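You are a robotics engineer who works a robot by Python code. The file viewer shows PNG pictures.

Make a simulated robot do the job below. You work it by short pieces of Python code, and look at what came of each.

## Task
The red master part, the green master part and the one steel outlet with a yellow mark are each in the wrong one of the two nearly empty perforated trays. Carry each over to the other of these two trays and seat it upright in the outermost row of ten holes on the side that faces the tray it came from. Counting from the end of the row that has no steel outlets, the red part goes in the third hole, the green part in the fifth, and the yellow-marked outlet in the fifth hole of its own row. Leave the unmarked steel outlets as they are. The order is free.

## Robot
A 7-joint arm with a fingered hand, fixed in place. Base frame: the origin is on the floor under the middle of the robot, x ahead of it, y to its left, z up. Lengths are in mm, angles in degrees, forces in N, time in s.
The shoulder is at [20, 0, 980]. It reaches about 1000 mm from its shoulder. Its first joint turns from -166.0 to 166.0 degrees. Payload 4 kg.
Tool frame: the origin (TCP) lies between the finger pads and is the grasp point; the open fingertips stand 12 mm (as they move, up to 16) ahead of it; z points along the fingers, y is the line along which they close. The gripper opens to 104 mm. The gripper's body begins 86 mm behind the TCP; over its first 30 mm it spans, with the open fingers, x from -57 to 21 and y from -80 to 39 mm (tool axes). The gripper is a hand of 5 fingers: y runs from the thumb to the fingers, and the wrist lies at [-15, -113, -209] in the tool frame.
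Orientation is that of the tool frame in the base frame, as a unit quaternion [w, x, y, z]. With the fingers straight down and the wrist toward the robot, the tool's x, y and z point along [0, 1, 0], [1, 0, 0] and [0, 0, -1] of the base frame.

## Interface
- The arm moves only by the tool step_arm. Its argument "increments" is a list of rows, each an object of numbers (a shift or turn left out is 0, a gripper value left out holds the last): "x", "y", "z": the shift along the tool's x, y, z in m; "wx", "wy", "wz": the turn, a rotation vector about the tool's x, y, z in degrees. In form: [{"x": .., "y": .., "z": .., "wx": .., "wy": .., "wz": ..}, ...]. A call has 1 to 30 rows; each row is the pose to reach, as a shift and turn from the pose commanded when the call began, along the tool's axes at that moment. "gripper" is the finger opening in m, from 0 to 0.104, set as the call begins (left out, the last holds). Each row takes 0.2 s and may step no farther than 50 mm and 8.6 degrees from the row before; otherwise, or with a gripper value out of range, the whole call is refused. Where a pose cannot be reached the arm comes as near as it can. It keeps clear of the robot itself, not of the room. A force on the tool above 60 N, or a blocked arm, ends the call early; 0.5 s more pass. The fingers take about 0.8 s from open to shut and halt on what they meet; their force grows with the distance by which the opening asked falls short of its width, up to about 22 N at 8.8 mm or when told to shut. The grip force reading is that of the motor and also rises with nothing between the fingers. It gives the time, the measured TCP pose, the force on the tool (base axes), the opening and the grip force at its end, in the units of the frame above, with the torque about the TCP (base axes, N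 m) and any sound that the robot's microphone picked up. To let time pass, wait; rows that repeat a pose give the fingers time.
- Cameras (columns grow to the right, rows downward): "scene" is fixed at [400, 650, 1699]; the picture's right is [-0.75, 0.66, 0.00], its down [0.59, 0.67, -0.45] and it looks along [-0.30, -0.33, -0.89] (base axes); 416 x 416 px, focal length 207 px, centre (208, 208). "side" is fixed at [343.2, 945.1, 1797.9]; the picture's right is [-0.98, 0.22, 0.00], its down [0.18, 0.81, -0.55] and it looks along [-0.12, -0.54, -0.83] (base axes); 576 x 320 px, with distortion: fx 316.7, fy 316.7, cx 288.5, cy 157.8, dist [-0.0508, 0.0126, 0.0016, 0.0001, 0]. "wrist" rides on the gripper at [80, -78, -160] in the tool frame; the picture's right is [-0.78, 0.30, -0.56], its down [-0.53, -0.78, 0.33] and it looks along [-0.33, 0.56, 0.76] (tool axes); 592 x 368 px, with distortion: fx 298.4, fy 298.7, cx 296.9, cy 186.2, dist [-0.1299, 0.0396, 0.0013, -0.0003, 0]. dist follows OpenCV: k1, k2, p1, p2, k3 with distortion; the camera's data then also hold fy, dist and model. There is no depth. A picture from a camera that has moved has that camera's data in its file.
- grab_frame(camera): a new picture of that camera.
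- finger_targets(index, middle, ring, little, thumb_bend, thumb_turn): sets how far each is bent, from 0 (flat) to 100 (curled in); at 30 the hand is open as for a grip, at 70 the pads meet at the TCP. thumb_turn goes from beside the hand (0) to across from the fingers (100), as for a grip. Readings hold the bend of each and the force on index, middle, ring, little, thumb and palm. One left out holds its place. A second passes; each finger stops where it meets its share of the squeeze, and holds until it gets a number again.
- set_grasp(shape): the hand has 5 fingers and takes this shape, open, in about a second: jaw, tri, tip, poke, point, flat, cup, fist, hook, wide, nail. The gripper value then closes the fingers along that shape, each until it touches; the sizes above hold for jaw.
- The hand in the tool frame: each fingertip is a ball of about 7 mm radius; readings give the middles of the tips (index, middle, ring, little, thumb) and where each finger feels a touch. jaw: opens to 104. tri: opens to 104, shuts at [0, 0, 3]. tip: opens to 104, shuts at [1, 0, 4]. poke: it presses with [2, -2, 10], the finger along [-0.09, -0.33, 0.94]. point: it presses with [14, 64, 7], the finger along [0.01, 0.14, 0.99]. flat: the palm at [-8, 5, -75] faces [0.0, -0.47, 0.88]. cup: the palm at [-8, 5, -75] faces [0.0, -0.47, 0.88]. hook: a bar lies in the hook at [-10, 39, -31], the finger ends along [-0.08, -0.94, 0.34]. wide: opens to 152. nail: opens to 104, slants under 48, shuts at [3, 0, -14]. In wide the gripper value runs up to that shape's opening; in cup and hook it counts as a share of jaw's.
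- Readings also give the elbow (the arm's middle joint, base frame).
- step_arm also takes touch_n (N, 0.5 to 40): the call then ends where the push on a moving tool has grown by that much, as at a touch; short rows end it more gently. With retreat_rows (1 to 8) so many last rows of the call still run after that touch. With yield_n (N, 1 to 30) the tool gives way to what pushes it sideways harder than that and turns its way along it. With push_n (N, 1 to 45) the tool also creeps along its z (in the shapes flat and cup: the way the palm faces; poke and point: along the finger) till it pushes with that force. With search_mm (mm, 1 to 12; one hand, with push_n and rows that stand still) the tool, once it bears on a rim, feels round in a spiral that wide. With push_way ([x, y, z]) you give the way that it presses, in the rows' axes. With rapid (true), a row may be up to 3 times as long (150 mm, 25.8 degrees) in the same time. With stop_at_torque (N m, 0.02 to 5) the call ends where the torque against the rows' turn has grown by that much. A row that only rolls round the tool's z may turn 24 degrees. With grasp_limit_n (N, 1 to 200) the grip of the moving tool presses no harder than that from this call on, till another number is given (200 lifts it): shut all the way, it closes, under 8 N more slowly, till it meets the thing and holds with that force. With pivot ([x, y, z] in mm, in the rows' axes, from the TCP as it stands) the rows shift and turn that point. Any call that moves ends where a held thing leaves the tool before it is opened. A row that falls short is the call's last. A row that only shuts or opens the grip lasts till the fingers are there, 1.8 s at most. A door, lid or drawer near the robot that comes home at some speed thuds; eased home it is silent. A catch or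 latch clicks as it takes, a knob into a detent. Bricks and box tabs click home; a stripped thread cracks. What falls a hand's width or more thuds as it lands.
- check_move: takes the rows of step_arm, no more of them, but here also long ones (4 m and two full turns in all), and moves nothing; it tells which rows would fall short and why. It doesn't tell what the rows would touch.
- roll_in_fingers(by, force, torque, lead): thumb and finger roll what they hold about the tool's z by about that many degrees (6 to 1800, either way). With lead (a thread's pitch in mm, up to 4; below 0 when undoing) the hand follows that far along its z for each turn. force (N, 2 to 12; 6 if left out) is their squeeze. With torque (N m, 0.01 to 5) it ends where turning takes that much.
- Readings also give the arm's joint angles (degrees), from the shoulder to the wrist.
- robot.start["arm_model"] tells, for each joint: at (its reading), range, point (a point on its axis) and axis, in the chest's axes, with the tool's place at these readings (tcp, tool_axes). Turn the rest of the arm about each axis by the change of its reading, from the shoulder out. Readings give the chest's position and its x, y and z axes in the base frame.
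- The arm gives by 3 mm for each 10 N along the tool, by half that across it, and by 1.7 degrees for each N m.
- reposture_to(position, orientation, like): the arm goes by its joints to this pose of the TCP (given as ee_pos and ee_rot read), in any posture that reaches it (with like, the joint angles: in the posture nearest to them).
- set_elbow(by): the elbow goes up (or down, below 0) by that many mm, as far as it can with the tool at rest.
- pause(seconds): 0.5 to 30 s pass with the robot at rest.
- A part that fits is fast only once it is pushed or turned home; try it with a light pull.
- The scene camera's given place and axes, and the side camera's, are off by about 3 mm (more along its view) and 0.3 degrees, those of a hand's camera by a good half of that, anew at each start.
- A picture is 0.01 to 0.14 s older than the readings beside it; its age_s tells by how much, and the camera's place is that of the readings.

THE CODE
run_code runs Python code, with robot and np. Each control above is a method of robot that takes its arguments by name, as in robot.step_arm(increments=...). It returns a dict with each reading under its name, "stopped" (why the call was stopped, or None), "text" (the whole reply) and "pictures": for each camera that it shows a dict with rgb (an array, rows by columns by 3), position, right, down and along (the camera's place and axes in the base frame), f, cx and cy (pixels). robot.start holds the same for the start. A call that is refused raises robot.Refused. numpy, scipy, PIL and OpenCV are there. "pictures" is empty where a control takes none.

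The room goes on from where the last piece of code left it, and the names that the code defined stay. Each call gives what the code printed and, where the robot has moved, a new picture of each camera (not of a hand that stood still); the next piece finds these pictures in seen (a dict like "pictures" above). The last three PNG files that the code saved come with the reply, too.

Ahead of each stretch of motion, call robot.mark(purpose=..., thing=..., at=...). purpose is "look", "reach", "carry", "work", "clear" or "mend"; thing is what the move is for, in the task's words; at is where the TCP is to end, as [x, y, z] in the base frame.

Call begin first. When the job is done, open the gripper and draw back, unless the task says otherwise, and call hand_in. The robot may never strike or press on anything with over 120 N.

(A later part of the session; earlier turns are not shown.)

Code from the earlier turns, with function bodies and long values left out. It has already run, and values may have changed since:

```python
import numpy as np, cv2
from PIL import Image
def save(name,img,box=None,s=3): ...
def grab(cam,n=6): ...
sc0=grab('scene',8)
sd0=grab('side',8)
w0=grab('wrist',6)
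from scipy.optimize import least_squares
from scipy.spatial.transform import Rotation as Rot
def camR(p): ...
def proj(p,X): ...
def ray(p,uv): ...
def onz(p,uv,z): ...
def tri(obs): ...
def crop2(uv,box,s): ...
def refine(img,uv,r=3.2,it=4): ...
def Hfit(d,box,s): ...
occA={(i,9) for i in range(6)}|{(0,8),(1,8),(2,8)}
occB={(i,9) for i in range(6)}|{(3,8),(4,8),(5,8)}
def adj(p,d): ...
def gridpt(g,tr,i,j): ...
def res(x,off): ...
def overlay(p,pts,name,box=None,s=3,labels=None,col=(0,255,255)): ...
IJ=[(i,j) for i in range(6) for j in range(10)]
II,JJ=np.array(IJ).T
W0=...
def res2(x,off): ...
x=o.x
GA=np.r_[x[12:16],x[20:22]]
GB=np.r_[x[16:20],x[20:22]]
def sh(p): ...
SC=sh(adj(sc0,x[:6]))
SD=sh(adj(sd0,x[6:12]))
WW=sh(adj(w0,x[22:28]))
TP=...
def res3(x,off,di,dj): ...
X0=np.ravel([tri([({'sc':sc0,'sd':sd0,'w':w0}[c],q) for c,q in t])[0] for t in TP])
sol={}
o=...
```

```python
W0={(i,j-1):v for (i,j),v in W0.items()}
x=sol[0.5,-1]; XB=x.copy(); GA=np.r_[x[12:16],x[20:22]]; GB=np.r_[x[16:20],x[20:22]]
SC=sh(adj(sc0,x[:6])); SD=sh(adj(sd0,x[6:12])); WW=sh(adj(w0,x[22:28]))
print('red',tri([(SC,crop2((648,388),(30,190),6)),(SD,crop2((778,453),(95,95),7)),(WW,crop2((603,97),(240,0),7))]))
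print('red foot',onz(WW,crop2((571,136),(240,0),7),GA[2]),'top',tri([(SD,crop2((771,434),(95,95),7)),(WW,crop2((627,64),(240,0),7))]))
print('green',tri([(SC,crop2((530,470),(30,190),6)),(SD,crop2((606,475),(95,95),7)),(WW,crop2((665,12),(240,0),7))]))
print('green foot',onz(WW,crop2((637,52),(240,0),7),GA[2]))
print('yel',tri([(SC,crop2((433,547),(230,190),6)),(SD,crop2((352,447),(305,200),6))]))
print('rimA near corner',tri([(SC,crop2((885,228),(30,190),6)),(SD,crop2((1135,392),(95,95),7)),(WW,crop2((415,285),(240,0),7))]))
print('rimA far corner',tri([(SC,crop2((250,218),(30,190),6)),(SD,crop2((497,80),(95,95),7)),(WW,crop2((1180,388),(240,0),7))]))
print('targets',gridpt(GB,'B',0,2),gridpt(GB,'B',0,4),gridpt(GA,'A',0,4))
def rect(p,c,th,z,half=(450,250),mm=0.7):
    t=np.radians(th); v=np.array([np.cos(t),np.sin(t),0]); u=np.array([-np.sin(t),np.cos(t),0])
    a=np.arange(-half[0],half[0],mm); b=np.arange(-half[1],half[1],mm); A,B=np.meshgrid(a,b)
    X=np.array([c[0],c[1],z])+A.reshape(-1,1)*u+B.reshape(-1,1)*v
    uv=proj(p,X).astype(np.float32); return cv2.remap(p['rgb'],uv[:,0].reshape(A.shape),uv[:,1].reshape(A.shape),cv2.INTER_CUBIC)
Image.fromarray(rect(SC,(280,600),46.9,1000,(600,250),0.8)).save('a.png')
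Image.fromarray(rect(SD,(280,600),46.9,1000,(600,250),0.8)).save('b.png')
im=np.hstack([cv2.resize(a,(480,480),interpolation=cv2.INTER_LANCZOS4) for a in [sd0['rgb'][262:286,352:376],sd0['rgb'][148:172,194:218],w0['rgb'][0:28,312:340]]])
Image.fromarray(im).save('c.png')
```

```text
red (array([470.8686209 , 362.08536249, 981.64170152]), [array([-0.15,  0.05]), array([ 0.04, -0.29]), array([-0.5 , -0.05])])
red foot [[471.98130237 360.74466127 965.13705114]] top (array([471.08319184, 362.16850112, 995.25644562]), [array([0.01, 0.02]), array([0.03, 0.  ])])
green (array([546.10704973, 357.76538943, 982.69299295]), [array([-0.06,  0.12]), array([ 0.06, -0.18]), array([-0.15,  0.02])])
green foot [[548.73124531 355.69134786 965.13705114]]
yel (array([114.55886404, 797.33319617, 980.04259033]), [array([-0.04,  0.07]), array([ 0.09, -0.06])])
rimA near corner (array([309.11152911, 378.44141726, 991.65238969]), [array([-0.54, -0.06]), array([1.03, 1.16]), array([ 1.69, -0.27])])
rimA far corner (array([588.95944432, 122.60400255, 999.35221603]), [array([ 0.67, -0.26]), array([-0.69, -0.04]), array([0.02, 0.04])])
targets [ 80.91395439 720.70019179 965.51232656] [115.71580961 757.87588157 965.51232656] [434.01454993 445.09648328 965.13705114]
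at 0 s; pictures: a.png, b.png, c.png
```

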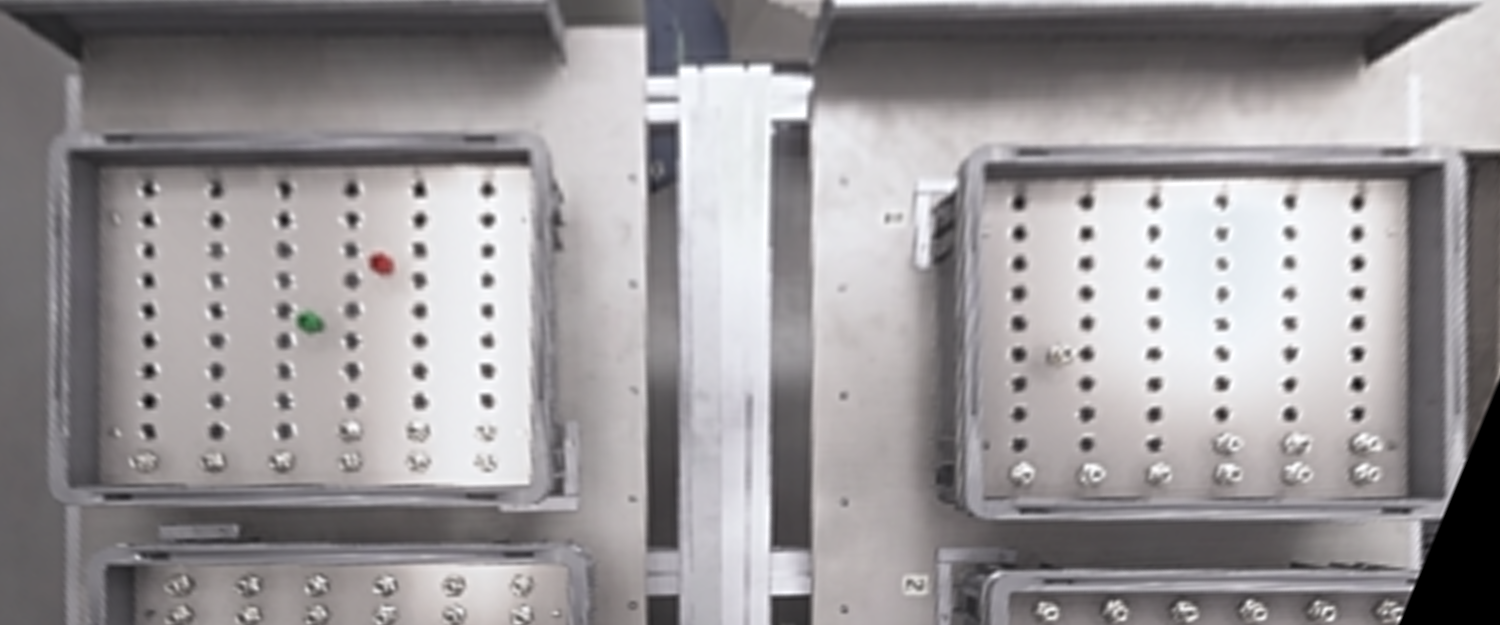

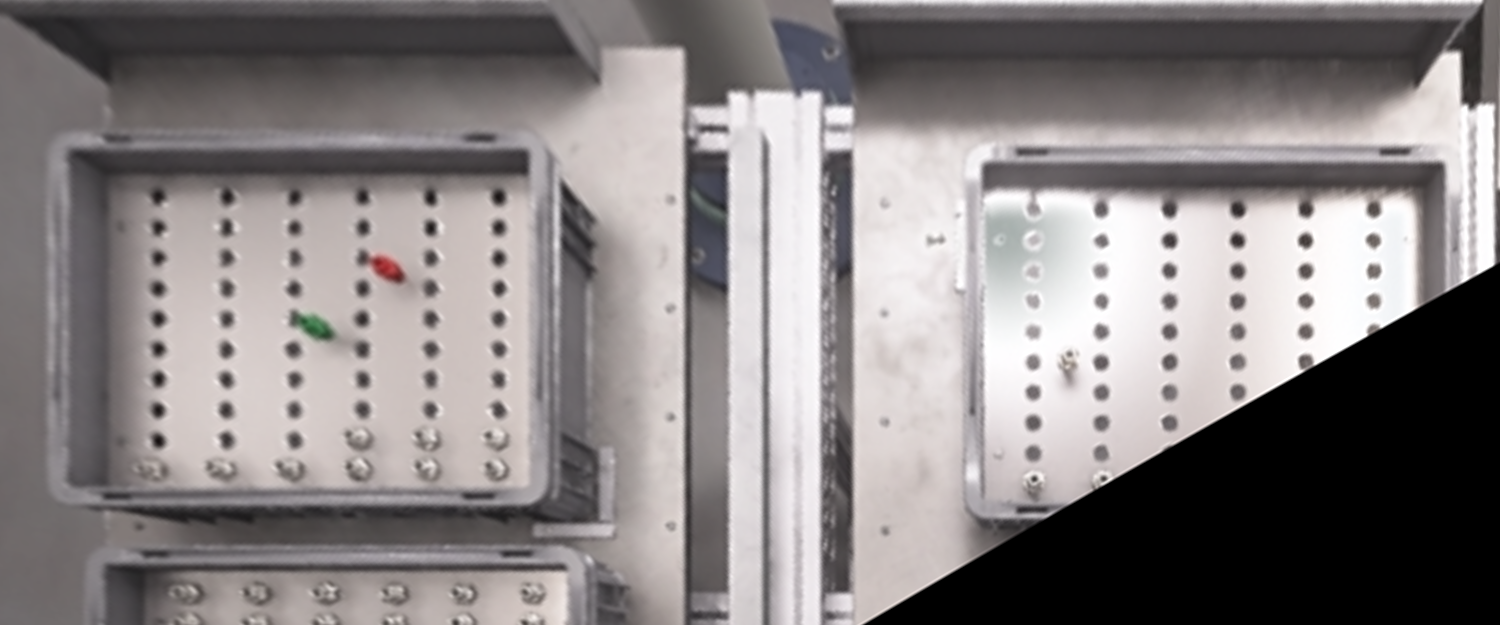

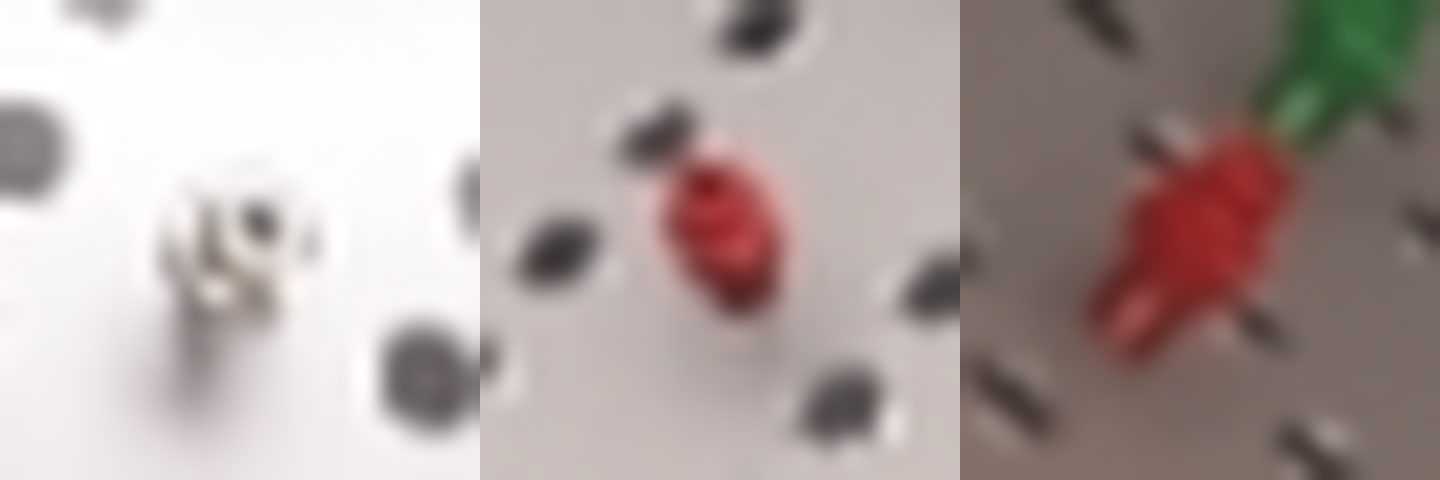

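```python
from scipy.interpolate import CubicSpline
from scipy.spatial.transform import Slerp
LAST=robot.start
def Rq(q): return Rot.from_quat([q[1],q[2],q[3],q[0]])
def Ryaw(a):
    t=np.radians(a); y=np.array([np.cos(t),np.sin(t),0]); z=np.array([0,0,-1.]); return Rot.from_matrix(np.c_[np.cross(y,z),y,z])
def pose(r=None):
    r=r or LAST; return np.array(r['ee_pos'],float),Rq(r['ee_rot'])
def yawof(R): y=R.as_matrix()[:,1]; return np.degrees(np.arctan2(y[1],y[0]))
def torows(Ps,Rs,p0,R0):
    rows=[]
    for p,R in zip(Ps,Rs):
        d=R0.inv().apply(p-p0)/1000; w=np.degrees((R0.inv()*R).as_rotvec())
        rows.append(dict(x=float(d[0]),y=float(d[1]),z=float(d[2]),wx=float(w[0]),wy=float(w[1]),wz=float(w[2])))
    return rows
def plan(pts,R1=None,vmax=42,acc=14,start=None,rot_span=(0,1)):
    p0,R0=start or pose(); R1=R0 if R1 is None else R1
    Q=np.vstack([p0]+[np.array(p,float) for p in pts]); d=np.linalg.norm(np.diff(Q,axis=0),axis=1)
    if len(Q)>2:
        from scipy.interpolate import PchipInterpolator
        t=np.r_[0,np.cumsum(d)]; C=PchipInterpolator(t,Q)(np.linspace(0,t[-1],1500))
    else: C=np.linspace(Q[0],Q[1],1500)
    s=np.r_[0,np.cumsum(np.linalg.norm(np.diff(C,axis=0),axis=1))]; L=s[-1]
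    ang=np.degrees((R0.inv()*R1).magnitude()); sl=Slerp([0,1],Rot.concatenate([R0,R1]))
    for n in range(1,31):
        k=np.arange(n)+1; v=np.minimum(np.minimum(k-0.4,n+0.6-k)*acc,vmax)
        f=np.cumsum(v)/v.sum(); g=np.clip((f-rot_span[0])/(rot_span[1]-rot_span[0]),0,1)
        if v.sum()>=L and np.diff(np.r_[0,g]).max()*ang<7.5: break
    Ps=np.array([np.interp(f*L,s,C[:,i]) for i in range(3)]).T
    return torows(Ps,sl(g),p0,R0),Ps
def show(r):
    p,R=pose(r); z=R.as_matrix()[:,2]
    print('pos',p,'yaw %.1f'%yawof(R),'zaxis',z.round(4),'F',r['contact_force'],'T',r['ft_torque'],'gap',r['finger_gap'],'gf',r['gripper_force'],'stopped',r['stopped'])
    print('  tips',r['fingertips'],'ff',r['finger forces'],'q',r['joint angles'],'elbow',r['elbow'])
def step(rows,**k):
    global LAST
    LAST=robot.step_arm(increments=rows,**k); show(LAST); return LAST
rows,Ps=plan([(170,410,1120),(400,380,1078),(471,362,1052)],Ryaw(42))
print(len(rows),Ps.round())
print(robot.check_move(increments=rows)['text'])
```

```text
18 [[ -93.  342. 1133.]
 [ -74.  351. 1133.]
 [ -43.  364. 1132.]
 [  -6.  378. 1131.]
 [  31.  390. 1129.]
 [  69.  399. 1127.]
 [ 108.  406. 1125.]
 [ 147.  409. 1122.]
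 [ 186.  410. 1119.]
 [ 225.  407. 1114.]
 [ 263.  403. 1108.]
 [ 301.  398. 1101.]
 [ 339.  391. 1093.]
 [ 377.  384. 1084.]
 [ 414.  377. 1074.]
 [ 445.  369. 1063.]
 [ 464.  364. 1055.]
 [ 471.  362. 1052.]]
every row is in reach
fingertips at the last pose, as now bent (base frame): [[510.0, 405.0, 1052.0], [522.0, 393.0, 1051.0], [533.0, 380.0, 1055.0], [542.0, 368.0, 1074.0], [427.0, 322.0, 1052.0]]
at 0 s; pictures: scene, wrist, side
```

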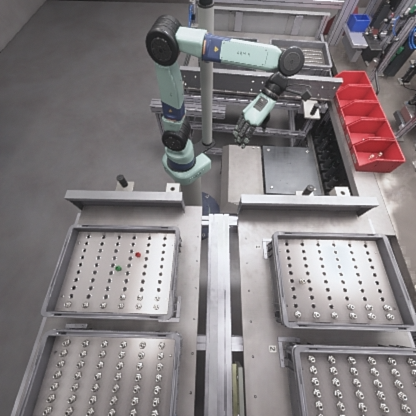

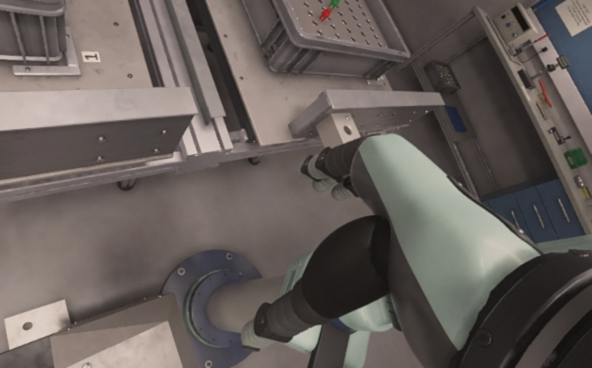

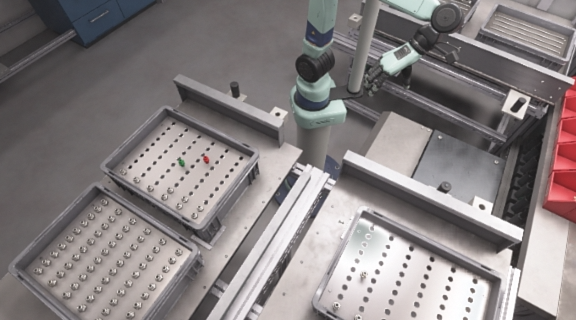

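```python
robot.mark(purpose="reach",thing="red master part",at=[471,362,1052])
LAST=robot.set_grasp(shape='tip'); show(LAST)
rows,Ps=plan([(170,410,1120),(400,380,1078),(471,362,1052)],Ryaw(42))
r=step(rows,gripper=0.040)
print(r['text'])
w1=grab('wrist',6); r1=LAST
save('a.png',w1['rgb'],None,2.5)
print({k:v for k,v in w1.items() if k!='rgb'})
```

```text
pos [-100.6  339.1 1133.1] yaw 0.0 zaxis [-0.0028  0.     -1.    ] F [0.4, 1.0, 0.2] T [0.0, -0.01, 0.0] gap 103.2 gf 0.1 stopped None
  tips [[1.2, 58.1, 2.5], [-8.9, -3.8, -41.8], [-24.5, -8.4, -50.5], [-37.0, -9.6, -56.8], [0.6, -58.7, 1.9]] ff [0.0, 0.1, 0.1, 0.0, 0.0, 0.0] q [-126.3, 3.1, -0.4, 89.4, -30.9, 108.6, 121.4] elbow [6.7, 17.0, 1359.7]
pos [ 469.8  361.9 1054.6] yaw 41.7 zaxis [-1.8e-03  8.0e-04 -1.0e+00] F [0.7, -0.5, -0.3] T [0.03, -0.01, 0.01] gap 38.6 gf 0.1 stopped None
  tips [[0.4, 26.4, 4.6], [-8.4, -4.0, -46.9], [-24.7, -6.9, -56.3], [-35.5, -9.1, -62.1], [0.0, -28.0, 3.5]] ff [0.1, 0.1, 0.0, 0.1, 0.0, 0.0] q [-63.3, 16.7, -34.0, 88.5, 21.5, 42.1, -19.6] elbow [71.2, 96.9, 1343.8]
time_s: 5.2
ee_pos: [469.8, 361.9, 1054.6]
ee_rot: [-0.001, 0.409, 0.913, 0.0]
contact_force: [0.7, -0.5, -0.3]
ft_torque: [0.03, -0.01, 0.01]
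finger_gap: 38.6
gripper_force: 0.1
shape: tip
bend: [54.0, 93.0, 95.0, 96.0, 56.0, 100.0]
finger forces: [0.1, 0.1, 0.0, 0.1, 0.0, 0.0]
fingertips: [[0.4, 26.4, 4.6], [-8.4, -4.0, -46.9], [-24.7, -6.9, -56.3], [-35.5, -9.1, -62.1], [0.0, -28.0, 3.5]]
joint angles: [-63.3, 16.7, -34.0, 88.5, 21.5, 42.1, -19.6]
elbow: [71.2, 96.9, 1343.8]
joints allow a turn about the tool's z of: [130.0, -120.0]
chest position: [0.4, -1.0, 979.4]
chest axes: [[1.0, 0.0, 0.0], [0.0, 1.0, 0.0], [0.0, 0.0, 1.0]]
{'position': array([ 358.7,  368.9, 1215.4]), 'right': array([ 0.7378, -0.3827,  0.5561]), 'down': array([-0.2229, -0.9157, -0.3344]), 'along': array([ 0.6372,  0.1227, -0.7609]), 'f': 298.4, 'cx': 296.9, 'cy': 186.2, 'fy': 298.7, 'dist': array([-0.1299,  0.0396,  0.0013, -0.0003,  0.    ]), 'model': 'radial', 'age_s': 0.052}
at 5 s; pictures: scene, wrist, side, a.png
```

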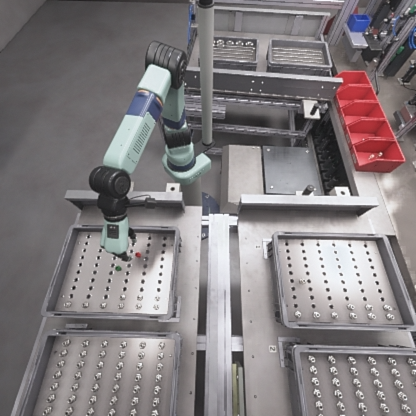

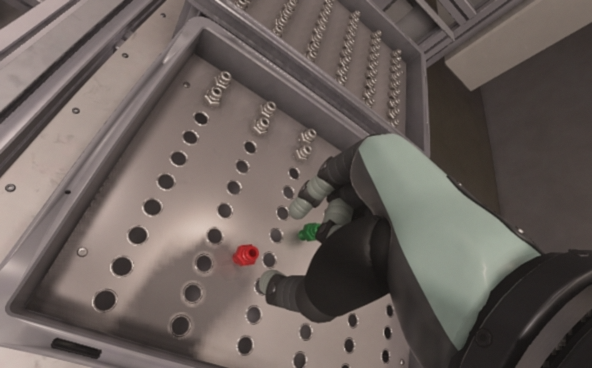

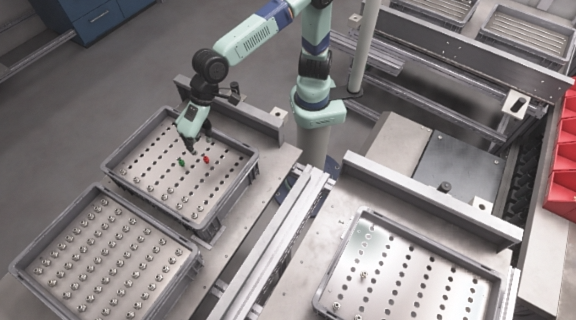

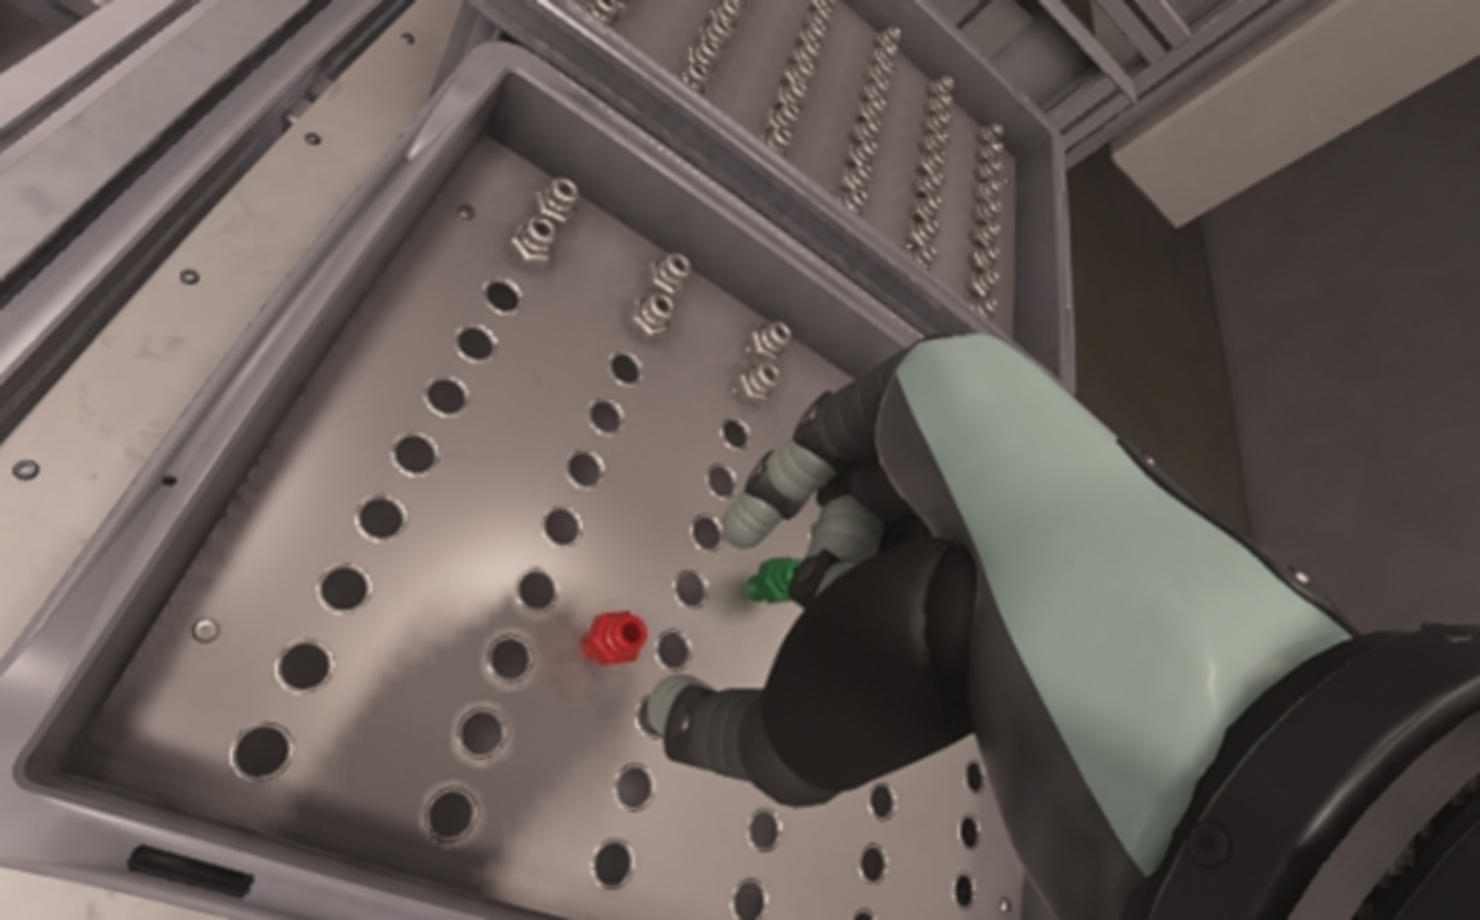

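```python
w1=grab('wrist',16)
overlay(sh(adj(w1,np.zeros(6))),gridpt(GA,'A',II,JJ),'a.png',(60,60,420,368),4,[f'{i}{j}' for i,j in IJ])
def enh(img,box,s,g=0.7):
    a=img[box[1]:box[3],box[0]:box[2]].astype(np.float32); a=cv2.resize(a,None,fx=s,fy=s,interpolation=cv2.INTER_LANCZOS4)
    lo,hi=np.percentile(a,0.5),np.percentile(a,99.9); return (255*np.clip((a-lo)/(hi-lo),0,1)**g).astype(np.uint8)
Image.fromarray(enh(w1['rgb'],(222,195,332,305),10,0.9)).save('b.png')
Image.fromarray(enh(w1['rgb'],(195,62,325,170),9,0.9)).save('c.png')
```

```text
at 5 s; pictures: a.png, b.png, c.png
```

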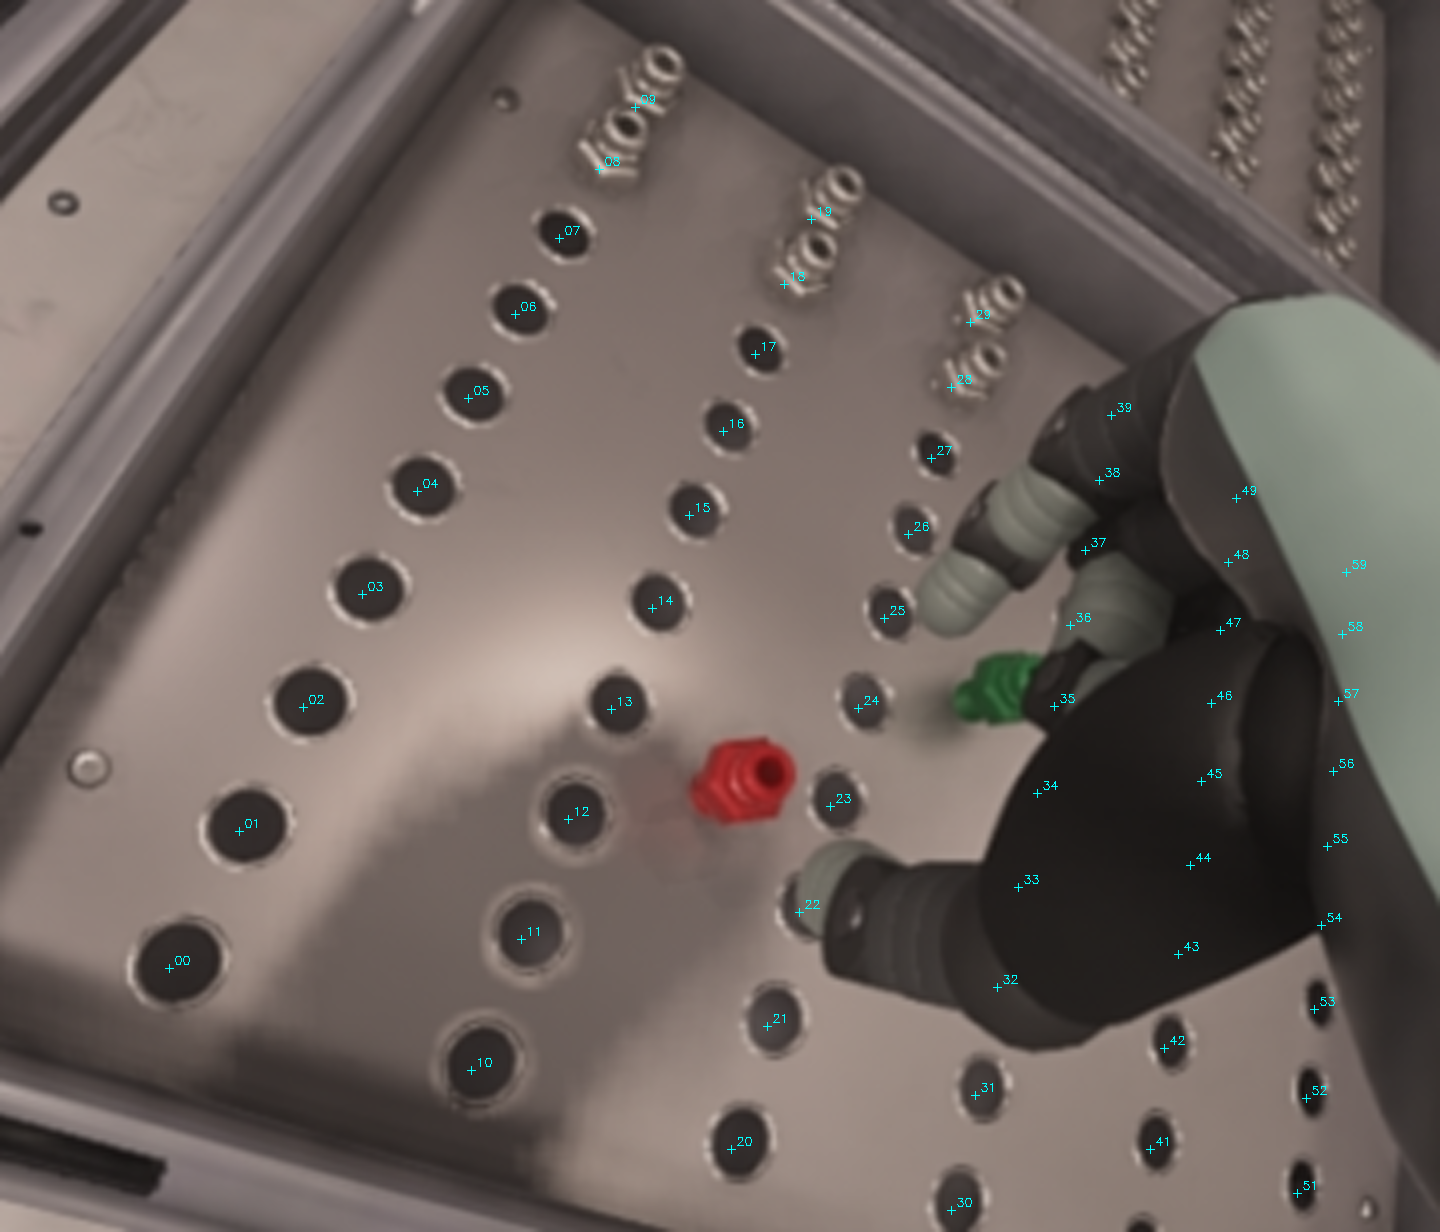

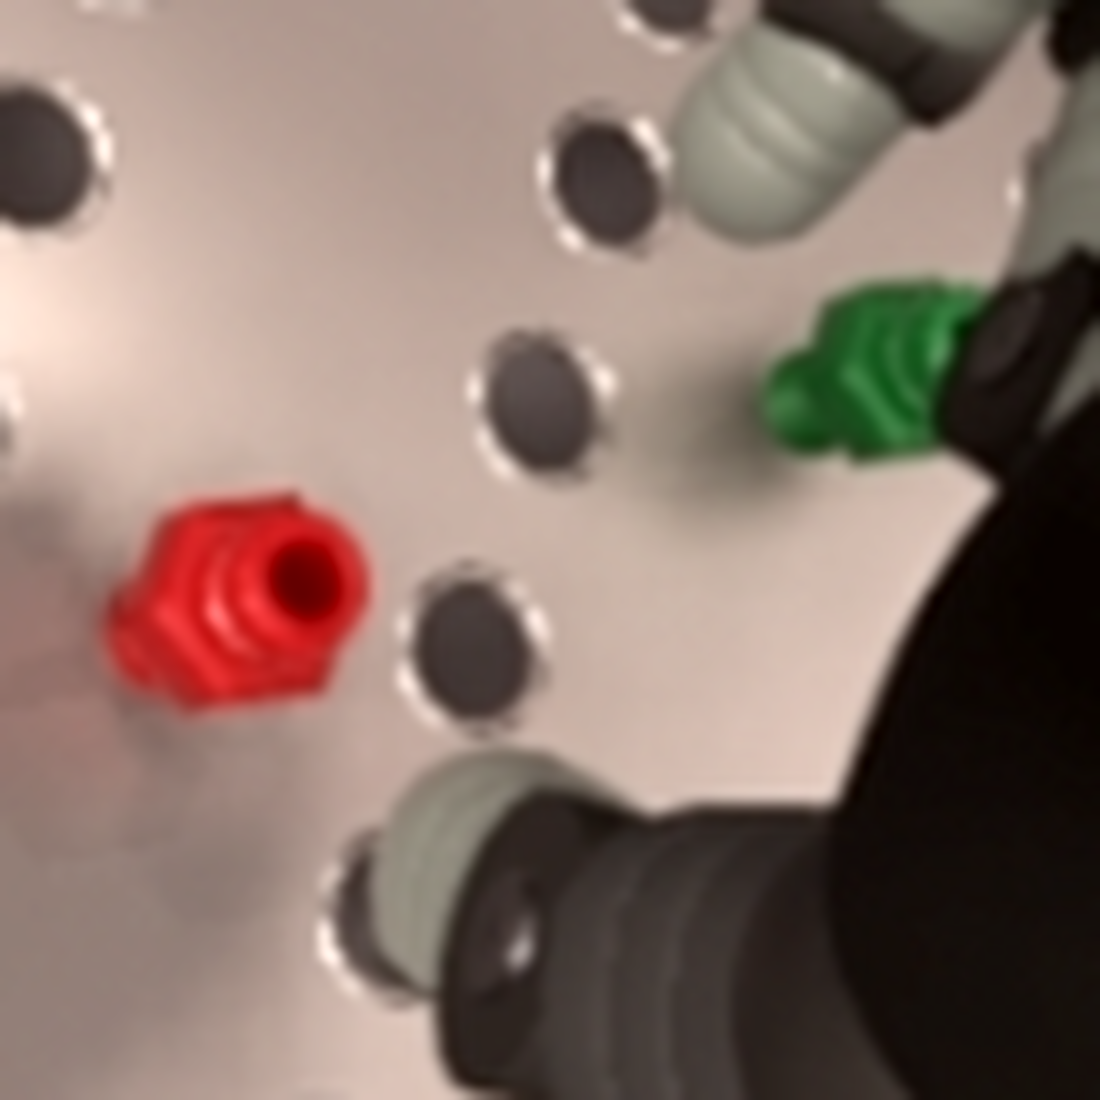

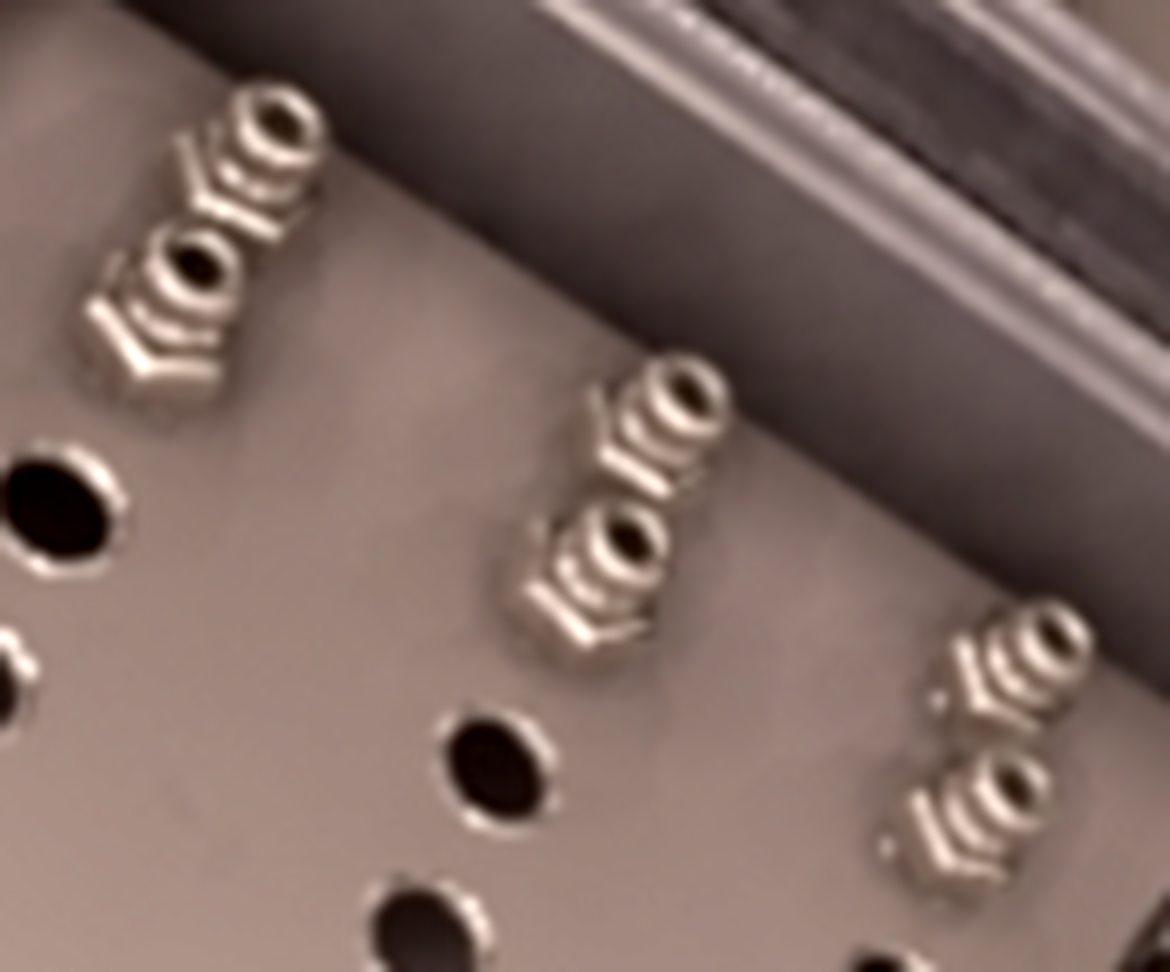

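```python
from scipy.ndimage import map_coordinates, gaussian_filter
def holefit(p,X,r0=6.2):
    # edge fit of a hole on the plate plane; returns centre, radius, rms
    g=p['rgb'].astype(np.float32).mean(2); c=np.array(X,float)
    for it in range(3):
        a=np.linspace(0,2*np.pi,48,endpoint=False); rr=np.arange(2.0,10.01,0.1)
        Pts=c+np.stack([np.cos(a)[:,None]*rr,np.sin(a)[:,None]*rr,0*a[:,None]*rr],-1)
        uv=proj(p,Pts.reshape(-1,3))
        if uv.min()<1 or uv[:,0].max()>g.shape[1]-2 or uv[:,1].max()>g.shape[0]-2: return None
        I=map_coordinates(g,[uv[:,1],uv[:,0]],order=3).reshape(len(a),-1)
        dark=np.median(I[:,:10]); bg=np.median(I[:,-8:])
        if bg-dark<12: return None
        th=dark+0.4*(bg-dark); E=[]
        for k in range(len(a)):
            n=np.argmax(I[k]>th)
            if n>0: E.append(c[:2]+(rr[n-1]+0.1*(th-I[k,n-1])/(I[k,n]-I[k,n-1]))*np.array([np.cos(a[k]),np.sin(a[k])]))
        if len(E)<40: return None
        E=np.array(E); o=least_squares(lambda q:np.hypot(*(E-q[:2]).T)-q[2],[c[0],c[1],r0],loss='soft_l1',f_scale=0.2)
        c[:2]=o.x[:2]
    return c,o.x[2],np.sqrt(np.mean(o.fun**2))
def adjw(p,m,d=np.zeros(6)):
    R=camR(p); q=dict(p); q['position']=p['position']+R.T@m[:3]+d[:3]
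    R2=Rot.from_rotvec(np.radians(m[3:6])).as_matrix()@R@Rot.from_rotvec(np.radians(d[3:6])).as_matrix().T
    q['right'],q['down'],q['along']=R2; return sh(q)
M=np.zeros(6)
VIEWS=[dict(p=w0,r=robot.start,obs=[('A',i,j,crop2(v,(240,0),7)) for (i,j),v in W0.items()],sig=0.4,tips=[])]
def addview(p,r,trays,skip=()):
    q=adjw(p,M); obs=[]; rad=[]
    for tr in trays:
        G=GA if tr=='A' else GB
        for i,j in IJ:
            if (i,j) in (occA if tr=='A' else occB) or (tr,i,j) in skip: continue
            X=gridpt(G,tr,i,j); c=camR(q)@(X-q['position'])
            if c[2]<50 or abs(c[0]/c[2])>1.1 or abs(c[1]/c[2])>0.7: continue
            h=holefit(q,X)
            if h is not None and h[2]<0.3 and 5<h[1]<7.5 and np.linalg.norm(h[0]-X)<4: obs.append((tr,i,j,proj(q,h[0])[0])); rad.append(h[1])
    print(len(obs),'holes, radius',np.round(np.median(rad),2),[(a[1],a[2]) for a in obs])
    VIEWS.append(dict(p=p,r=r,obs=obs,sig=0.15,tips=[])); return VIEWS[-1]
v=addview(w1,r1,'A')
# tool rotation from the camera's axes (more digits than the quaternion)
def toolpts(r,T): p,R=pose(r); return p+R.apply(np.array(T,float))
q=adjw(w1,M); print(proj(q,toolpts(r1,[r1['fingertips'][0],r1['fingertips'][4]])))
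def circ(c,r,n=40,ph=0): a=np.linspace(0,2*np.pi,n,endpoint=False)+np.radians(ph); return np.array(c,float)+r*np.c_[np.cos(a),np.sin(a),0*a]
def ball(q,c,r):
    d=c-q['position']; d/=np.linalg.norm(d); e=np.cross(d,[0,0,1]); e/=np.linalg.norm(e); f=np.cross(d,e); a=np.linspace(0,2*np.pi,40,endpoint=False)
    return c+r*(np.cos(a)[:,None]*e+np.sin(a)[:,None]*f)
def draw(q,curves,name,box,s=10,g=0.9):
    im=enh(q['rgb'],box,s,g).copy()
    for C in curves:
        uv=(proj(q,C)-np.array(box[:2])+0.5)*s-0.5; cv2.polylines(im,[np.round(uv*8).astype(np.int32)],True,(0,255,255),1,cv2.LINE_AA,3)
    if name: Image.fromarray(im).save(name)
    return im
T=toolpts(r1,r1['fingertips'])
_=draw(q,[ball(q,T[0],7),ball(q,T[4],7)],'a.png',(222,195,332,305))
```

```text
15 holes, radius 6.41 [(0, 0), (0, 1), (0, 2), (0, 3), (0, 4), (0, 5), (0, 6), (1, 1), (1, 2), (1, 3), (1, 4), (1, 5), (1, 6), (2, 3), (4, 1)]
[[296.60424956 208.77120236]
 [271.76528909 281.56827743]]
at 5 s; pictures: a.png
```

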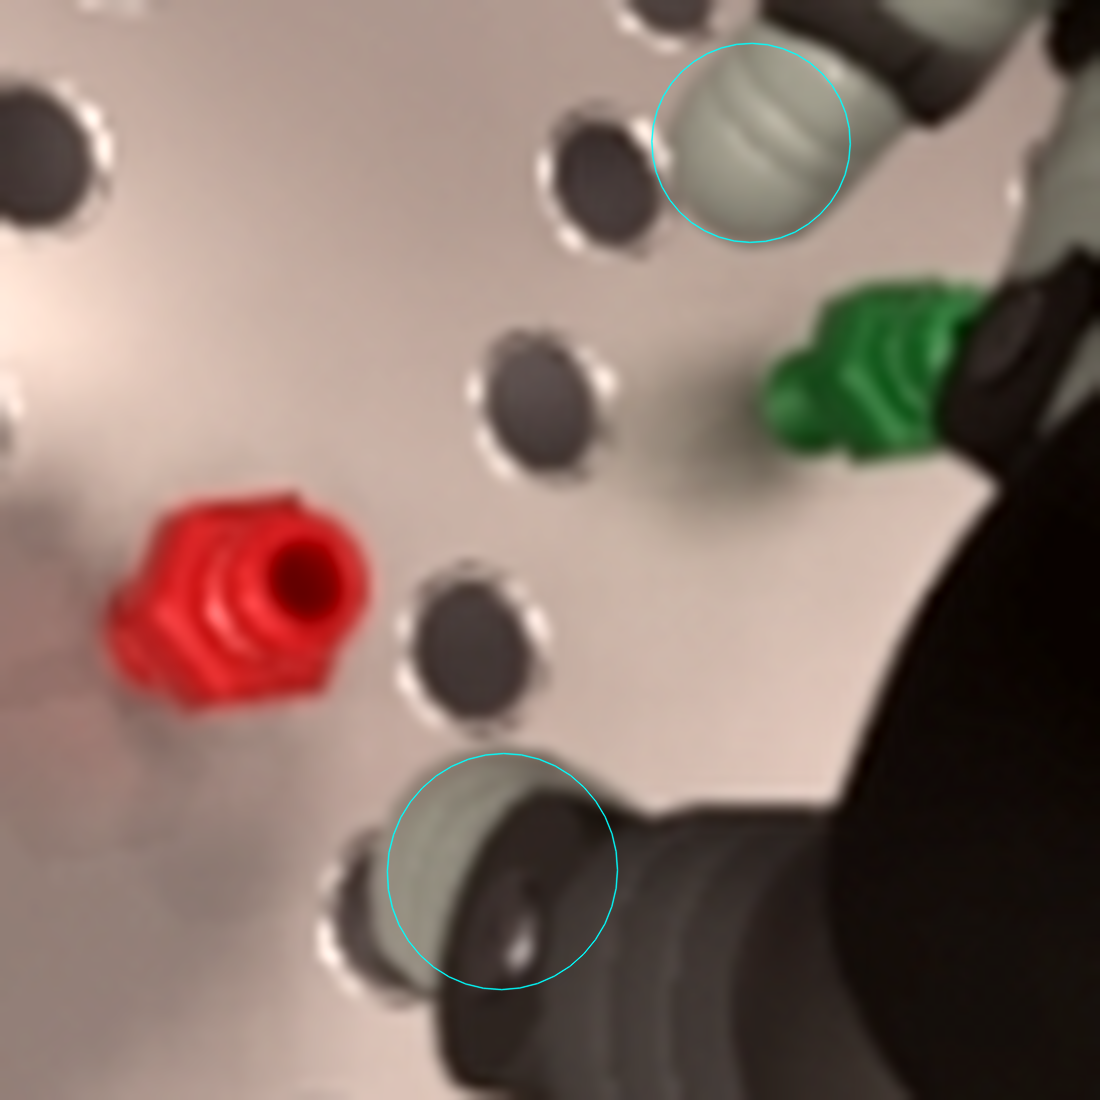

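```python
def addview(p,r,trays,skip=(),rms=0.45):
    q=adjw(p,M); obs=[]; rad=[]
    for tr in trays:
        G=GA if tr=='A' else GB
        for i,j in IJ:
            if (i,j) in (occA if tr=='A' else occB) or (tr,i,j) in skip: continue
            X=gridpt(G,tr,i,j); c=camR(q)@(X-q['position'])
            if c[2]<50 or abs(c[0]/c[2])>1.1 or abs(c[1]/c[2])>0.7: continue
            h=holefit(q,X)
            if h is not None and h[2]<rms and 5.5<h[1]<7.2 and np.linalg.norm(h[0]-X)<4: obs.append((tr,i,j,proj(q,h[0])[0])); rad.append(h[1])
    print(len(obs),'holes, radius',np.round(np.median(rad),2),[(a[1],a[2]) for a in obs])
    VIEWS.append(dict(p=p,r=r,obs=obs,sig=0.2,tips=[])); return VIEWS[-1]
VIEWS=VIEWS[:1]; v=addview(w1,r1,'A')
def resB(x):
    r=[res(x[:22],0.5)]; G={'A':np.r_[x[12:16],x[20:22]],'B':np.r_[x[16:20],x[20:22]]}; m=x[22:28]
    r.append(m/[1.7,1.7,2.2,.17,.17,.17]); n0=28+3*len(TP)
    for k,V in enumerate(VIEWS):
        d=x[n0+6*k:n0+6*k+6]; q=adjw(V['p'],m,d); r.append(d/[.2,.2,.2,.04,.04,.04])
        for tr in 'AB':
            o=[a for a in V['obs'] if a[0]==tr]
            if o: r.append(((proj(q,gridpt(G[tr],tr,[a[1] for a in o],[a[2] for a in o]))-np.array([a[3] for a in o]))/V['sig']).ravel())
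        for X,uv,s in V['tips']: r.append((proj(adjw(V['p'],m),X)[0]-uv)/s)
        if k==0:
            C={'sc':sh(adj(sc0,x[:6])),'sd':sh(adj(sd0,x[6:12])),'w':q}
            for n,t in enumerate(TP):
                for c,uv in t: r.append((proj(C[c],x[28+3*n:31+3*n])[0]-uv)/0.5)
    return np.concatenate(r)
XB=np.r_[XB[:22],np.zeros(6),XB[28:]]
def bundle():
    global XB,GA,GB,M,SC,SD,COV
    n=28+3*len(TP)+6*len(VIEWS); x0=np.r_[XB,np.zeros(max(0,n-len(XB)))][:n]
    o=least_squares(resB,x0,loss='soft_l1'); x=XB=o.x; COV=np.linalg.inv(o.jac.T@o.jac); s=np.sqrt(np.diag(COV))
    GA=np.r_[x[12:16],x[20:22]]; GB=np.r_[x[16:20],x[20:22]]; M=x[22:28]; SC=sh(adj(sc0,x[:6])); SD=sh(adj(sd0,x[6:12]))
    print('cost %.1f'%o.cost,'GA',GA.round(2),s[12:16].round(2),'\nGB',GB.round(2),s[16:20].round(2),'\nM',M.round(2),s[22:28].round(2))
    for k,V in enumerate(VIEWS):
        d=x[28+3*len(TP)+6*k:][:6]; V['q']=adjw(V['p'],M,d)
        e=np.array([proj(V['q'],gridpt(GA if a[0]=='A' else GB,a[0],a[1],a[2]))[0]-a[3] for a in V['obs']])
        print(' view',k,'rms px',np.sqrt((e**2).mean()).round(2),'d',d.round(2))
bundle()
q=VIEWS[1]['q']; box=(222,195,332,305)
top=crop2((306,578),box,10)
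print(tri([(q,top),(SD,crop2((771,434),(95,95),7)),(VIEWS[0]['q'],crop2((627,64),(240,0),7))]))
for z in (993,995,997,999): print(onz(q,top,z))
```

```text
23 holes, radius 6.4 [(0, 0), (0, 1), (0, 2), (0, 3), (0, 4), (0, 5), (0, 6), (0, 7), (1, 0), (1, 1), (1, 2), (1, 3), (1, 4), (1, 5), (1, 6), (1, 7), (2, 0), (2, 1), (2, 3), (2, 5), (2, 7), (4, 1), (4, 2)]
cost 82.6 GA [366.19 370.95 963.39  47.01  57.12  25.53] [1.52 1.68 2.39 0.12] 
GB [ 46.02 684.2  963.75  47.04  57.12  25.53] [1.43 1.24 2.57 0.13] 
M [-0.55  0.46  1.38  0.06  0.05 -0.  ] [1.53 1.7  2.06 0.08 0.08 0.1 ]
 view 0 rms px 0.17 d [ 0.02  0.   -0.03  0.    0.01  0.02]
 view 1 rms px 0.11 d [-0.01 -0.01  0.02  0.01 -0.01 -0.02]
(array([473.08645624, 362.50922221, 993.74168655]), [array([ 0.16, -0.17]), array([0.05, 0.01]), array([0.03, 0.05])])
[[473.27895241 362.41572443 993.        ]]
[[472.24487856 362.47390778 995.        ]]
[[471.2108047  362.53209113 997.        ]]
[[470.17673084 362.59027447 999.        ]]
at 5 s; pictures: none, as the robot has not moved
```

```python
def partcurves(c,ang,D,R=None):
    r1,h1,af,h2,r3,H=D; c=np.array(c,float)
    L=[circ([0,0,0],r1),circ([0,0,h1],r1),circ([0,0,h1],af/np.sqrt(3),6,ang+30),circ([0,0,h2],af/np.sqrt(3),6,ang+30),circ([0,0,h2],r3),circ([0,0,H],r3)]
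    return [c+(a if R is None else R.apply(a)) for a in L]
def sil(q,curves,box,ss=8):
    h,w=box[3]-box[1],box[2]-box[0]; im=np.zeros((h*ss,w*ss),np.uint8)
    for k in (0,2,4):
        uv=(proj(q,np.vstack(curves[k:k+2]))-np.array(box[:2])+0.5)*ss-0.5
        hull=cv2.convexHull(np.round(uv*16).astype(np.int32)); cv2.fillConvexPoly(im,hull,255,cv2.LINE_AA,4)
    return gaussian_filter(cv2.resize(im.astype(np.float32)/255,(w,h),interpolation=cv2.INTER_AREA),0.7)
def colmask(img,box,col):
    a=img[box[1]:box[3],box[0]:box[2]].astype(np.float32)
    if col=='red': g=a[...,1]; m=(a[...,0]-a[...,1])/(a[...,0]+a[...,1]+5); return np.clip((m-0.10)/(0.5-0.10),0,1)
    m=(a[...,1]-a[...,0])/(a[...,0]+a[...,1]+5); return np.clip((m+0.04)/(0.33+0.04),0,1)
bx=(226,238,264,272); mk=colmask(w1['rgb'],bx,'red')
best=[]
for a0 in (0,20,40):
    f=lambda z:np.r_[(sil(q,partcurves([z[0],z[1],GA[2]],z[2],z[3:]),bx)-mk).ravel(),(proj(q,[z[0],z[1],GA[2]+z[8]])[0]-top)*2]
    z0=np.array([473,362.5,a0,5,12,17,19,6,30.]); 
    o=least_squares(lambda d:f(z0+d-100),np.full(9,100.),diff_step=0.002); best.append((o.cost,z0+o.x-100)); print(round(o.cost,2),(z0+o.x-100).round(2))
z=min(best,key=lambda a:a[0])[1]
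cur=partcurves([z[0],z[1],GA[2]],z[2],z[3:])
a=draw(q,cur,None,bx,20,1.0); b=enh(cv2.cvtColor(w1['rgb'][...,0],cv2.COLOR_GRAY2RGB),bx,20,1.2)
Image.fromarray(np.hstack([a,b])).save('a.png')
```

```text
0.8 [473.47 362.25  13.97   5.53  13.38  16.24  20.16   5.53  29.2 ]
0.79 [473.44 362.25  14.02   5.51  13.49  16.25  20.19   5.53  29.26]
0.8 [473.48 362.25  14.05   5.54  20.12  16.24  13.35   5.54  29.17]
at 5 s; pictures: a.png
```

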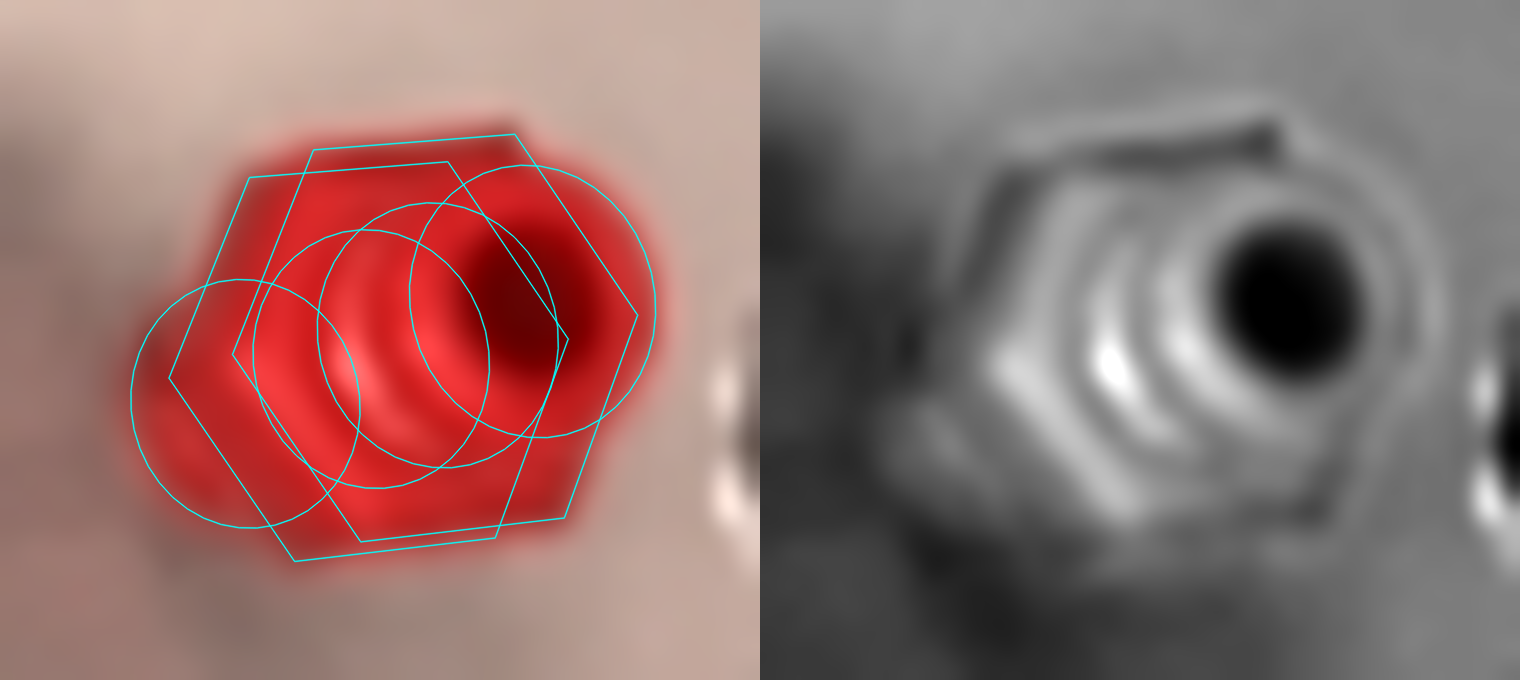

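```python
VIEWS[1]['tips']=[(T[0],np.array([297.5,209.0]),0.9),(T[4],np.array([271.9,282.3]),0.9)]
DIM=z[3:].copy()
robot.mark(purpose="reach",thing="red master part",at=[473,362,1010])
rows,Ps=plan([(473.2,362.3,1010)],Ryaw(74),acc=5,vmax=14); print(len(rows))
r2=step(rows,gripper=0.030)
w2=grab('wrist',12); v=addview(w2,r2,'A'); bundle()
q=VIEWS[2]['q']; T=toolpts(r2,r2['fingertips'])
_=draw(q,[ball(q,T[0],7),ball(q,T[4],8)]+partcurves([z[0],z[1],GA[2]],z[2],DIM),'a.png',(232,190,332,300))
```

```text
7
pos [ 475.5  360.6 1008.8] yaw 74.3 zaxis [ 0.0042  0.0014 -1.    ] F [-1.3, 0.2, 0.4] T [0.02, -0.02, -0.01] gap 28.6 gf 0.1 stopped None
  tips [[0.7, 23.1, 4.2], [-8.4, -4.0, -46.9], [-24.7, -6.9, -56.3], [-36.7, -8.1, -61.6], [-0.7, -23.1, 3.1]] ff [0.0, 0.0, 0.0, 0.0, 0.0, 0.0] q [-44.5, 22.7, -20.1, 85.9, 43.7, 53.2, -67.8] elbow [126.1, 107.2, 1330.9]
18 holes, radius 6.38 [(0, 0), (0, 1), (0, 2), (0, 3), (0, 4), (0, 5), (0, 6), (0, 7), (1, 0), (1, 1), (1, 2), (1, 3), (1, 4), (1, 5), (1, 6), (2, 0), (2, 1), (3, 3)]
cost 98.0 GA [366.78 370.68 962.41  47.07  57.19  25.54] [0.65 0.47 1.22 0.09] 
GB [ 46.01 683.8  962.69  47.12  57.19  25.54] [1.05 0.84 1.52 0.1 ] 
M [-0.22  0.34  2.26  0.08  0.04  0.08] [0.48 0.62 1.15 0.07 0.07 0.08]
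 view 0 rms px 0.17 d [ 0.    0.01 -0.04  0.    0.02  0.02]
 view 1 rms px 0.11 d [-0.16 -0.07 -0.17  0.    0.04 -0.02]
 view 2 rms px 0.17 d [ 0.17  0.04  0.25  0.02 -0.15 -0.01]
at 7 s; pictures: scene, wrist, side, a.png
```

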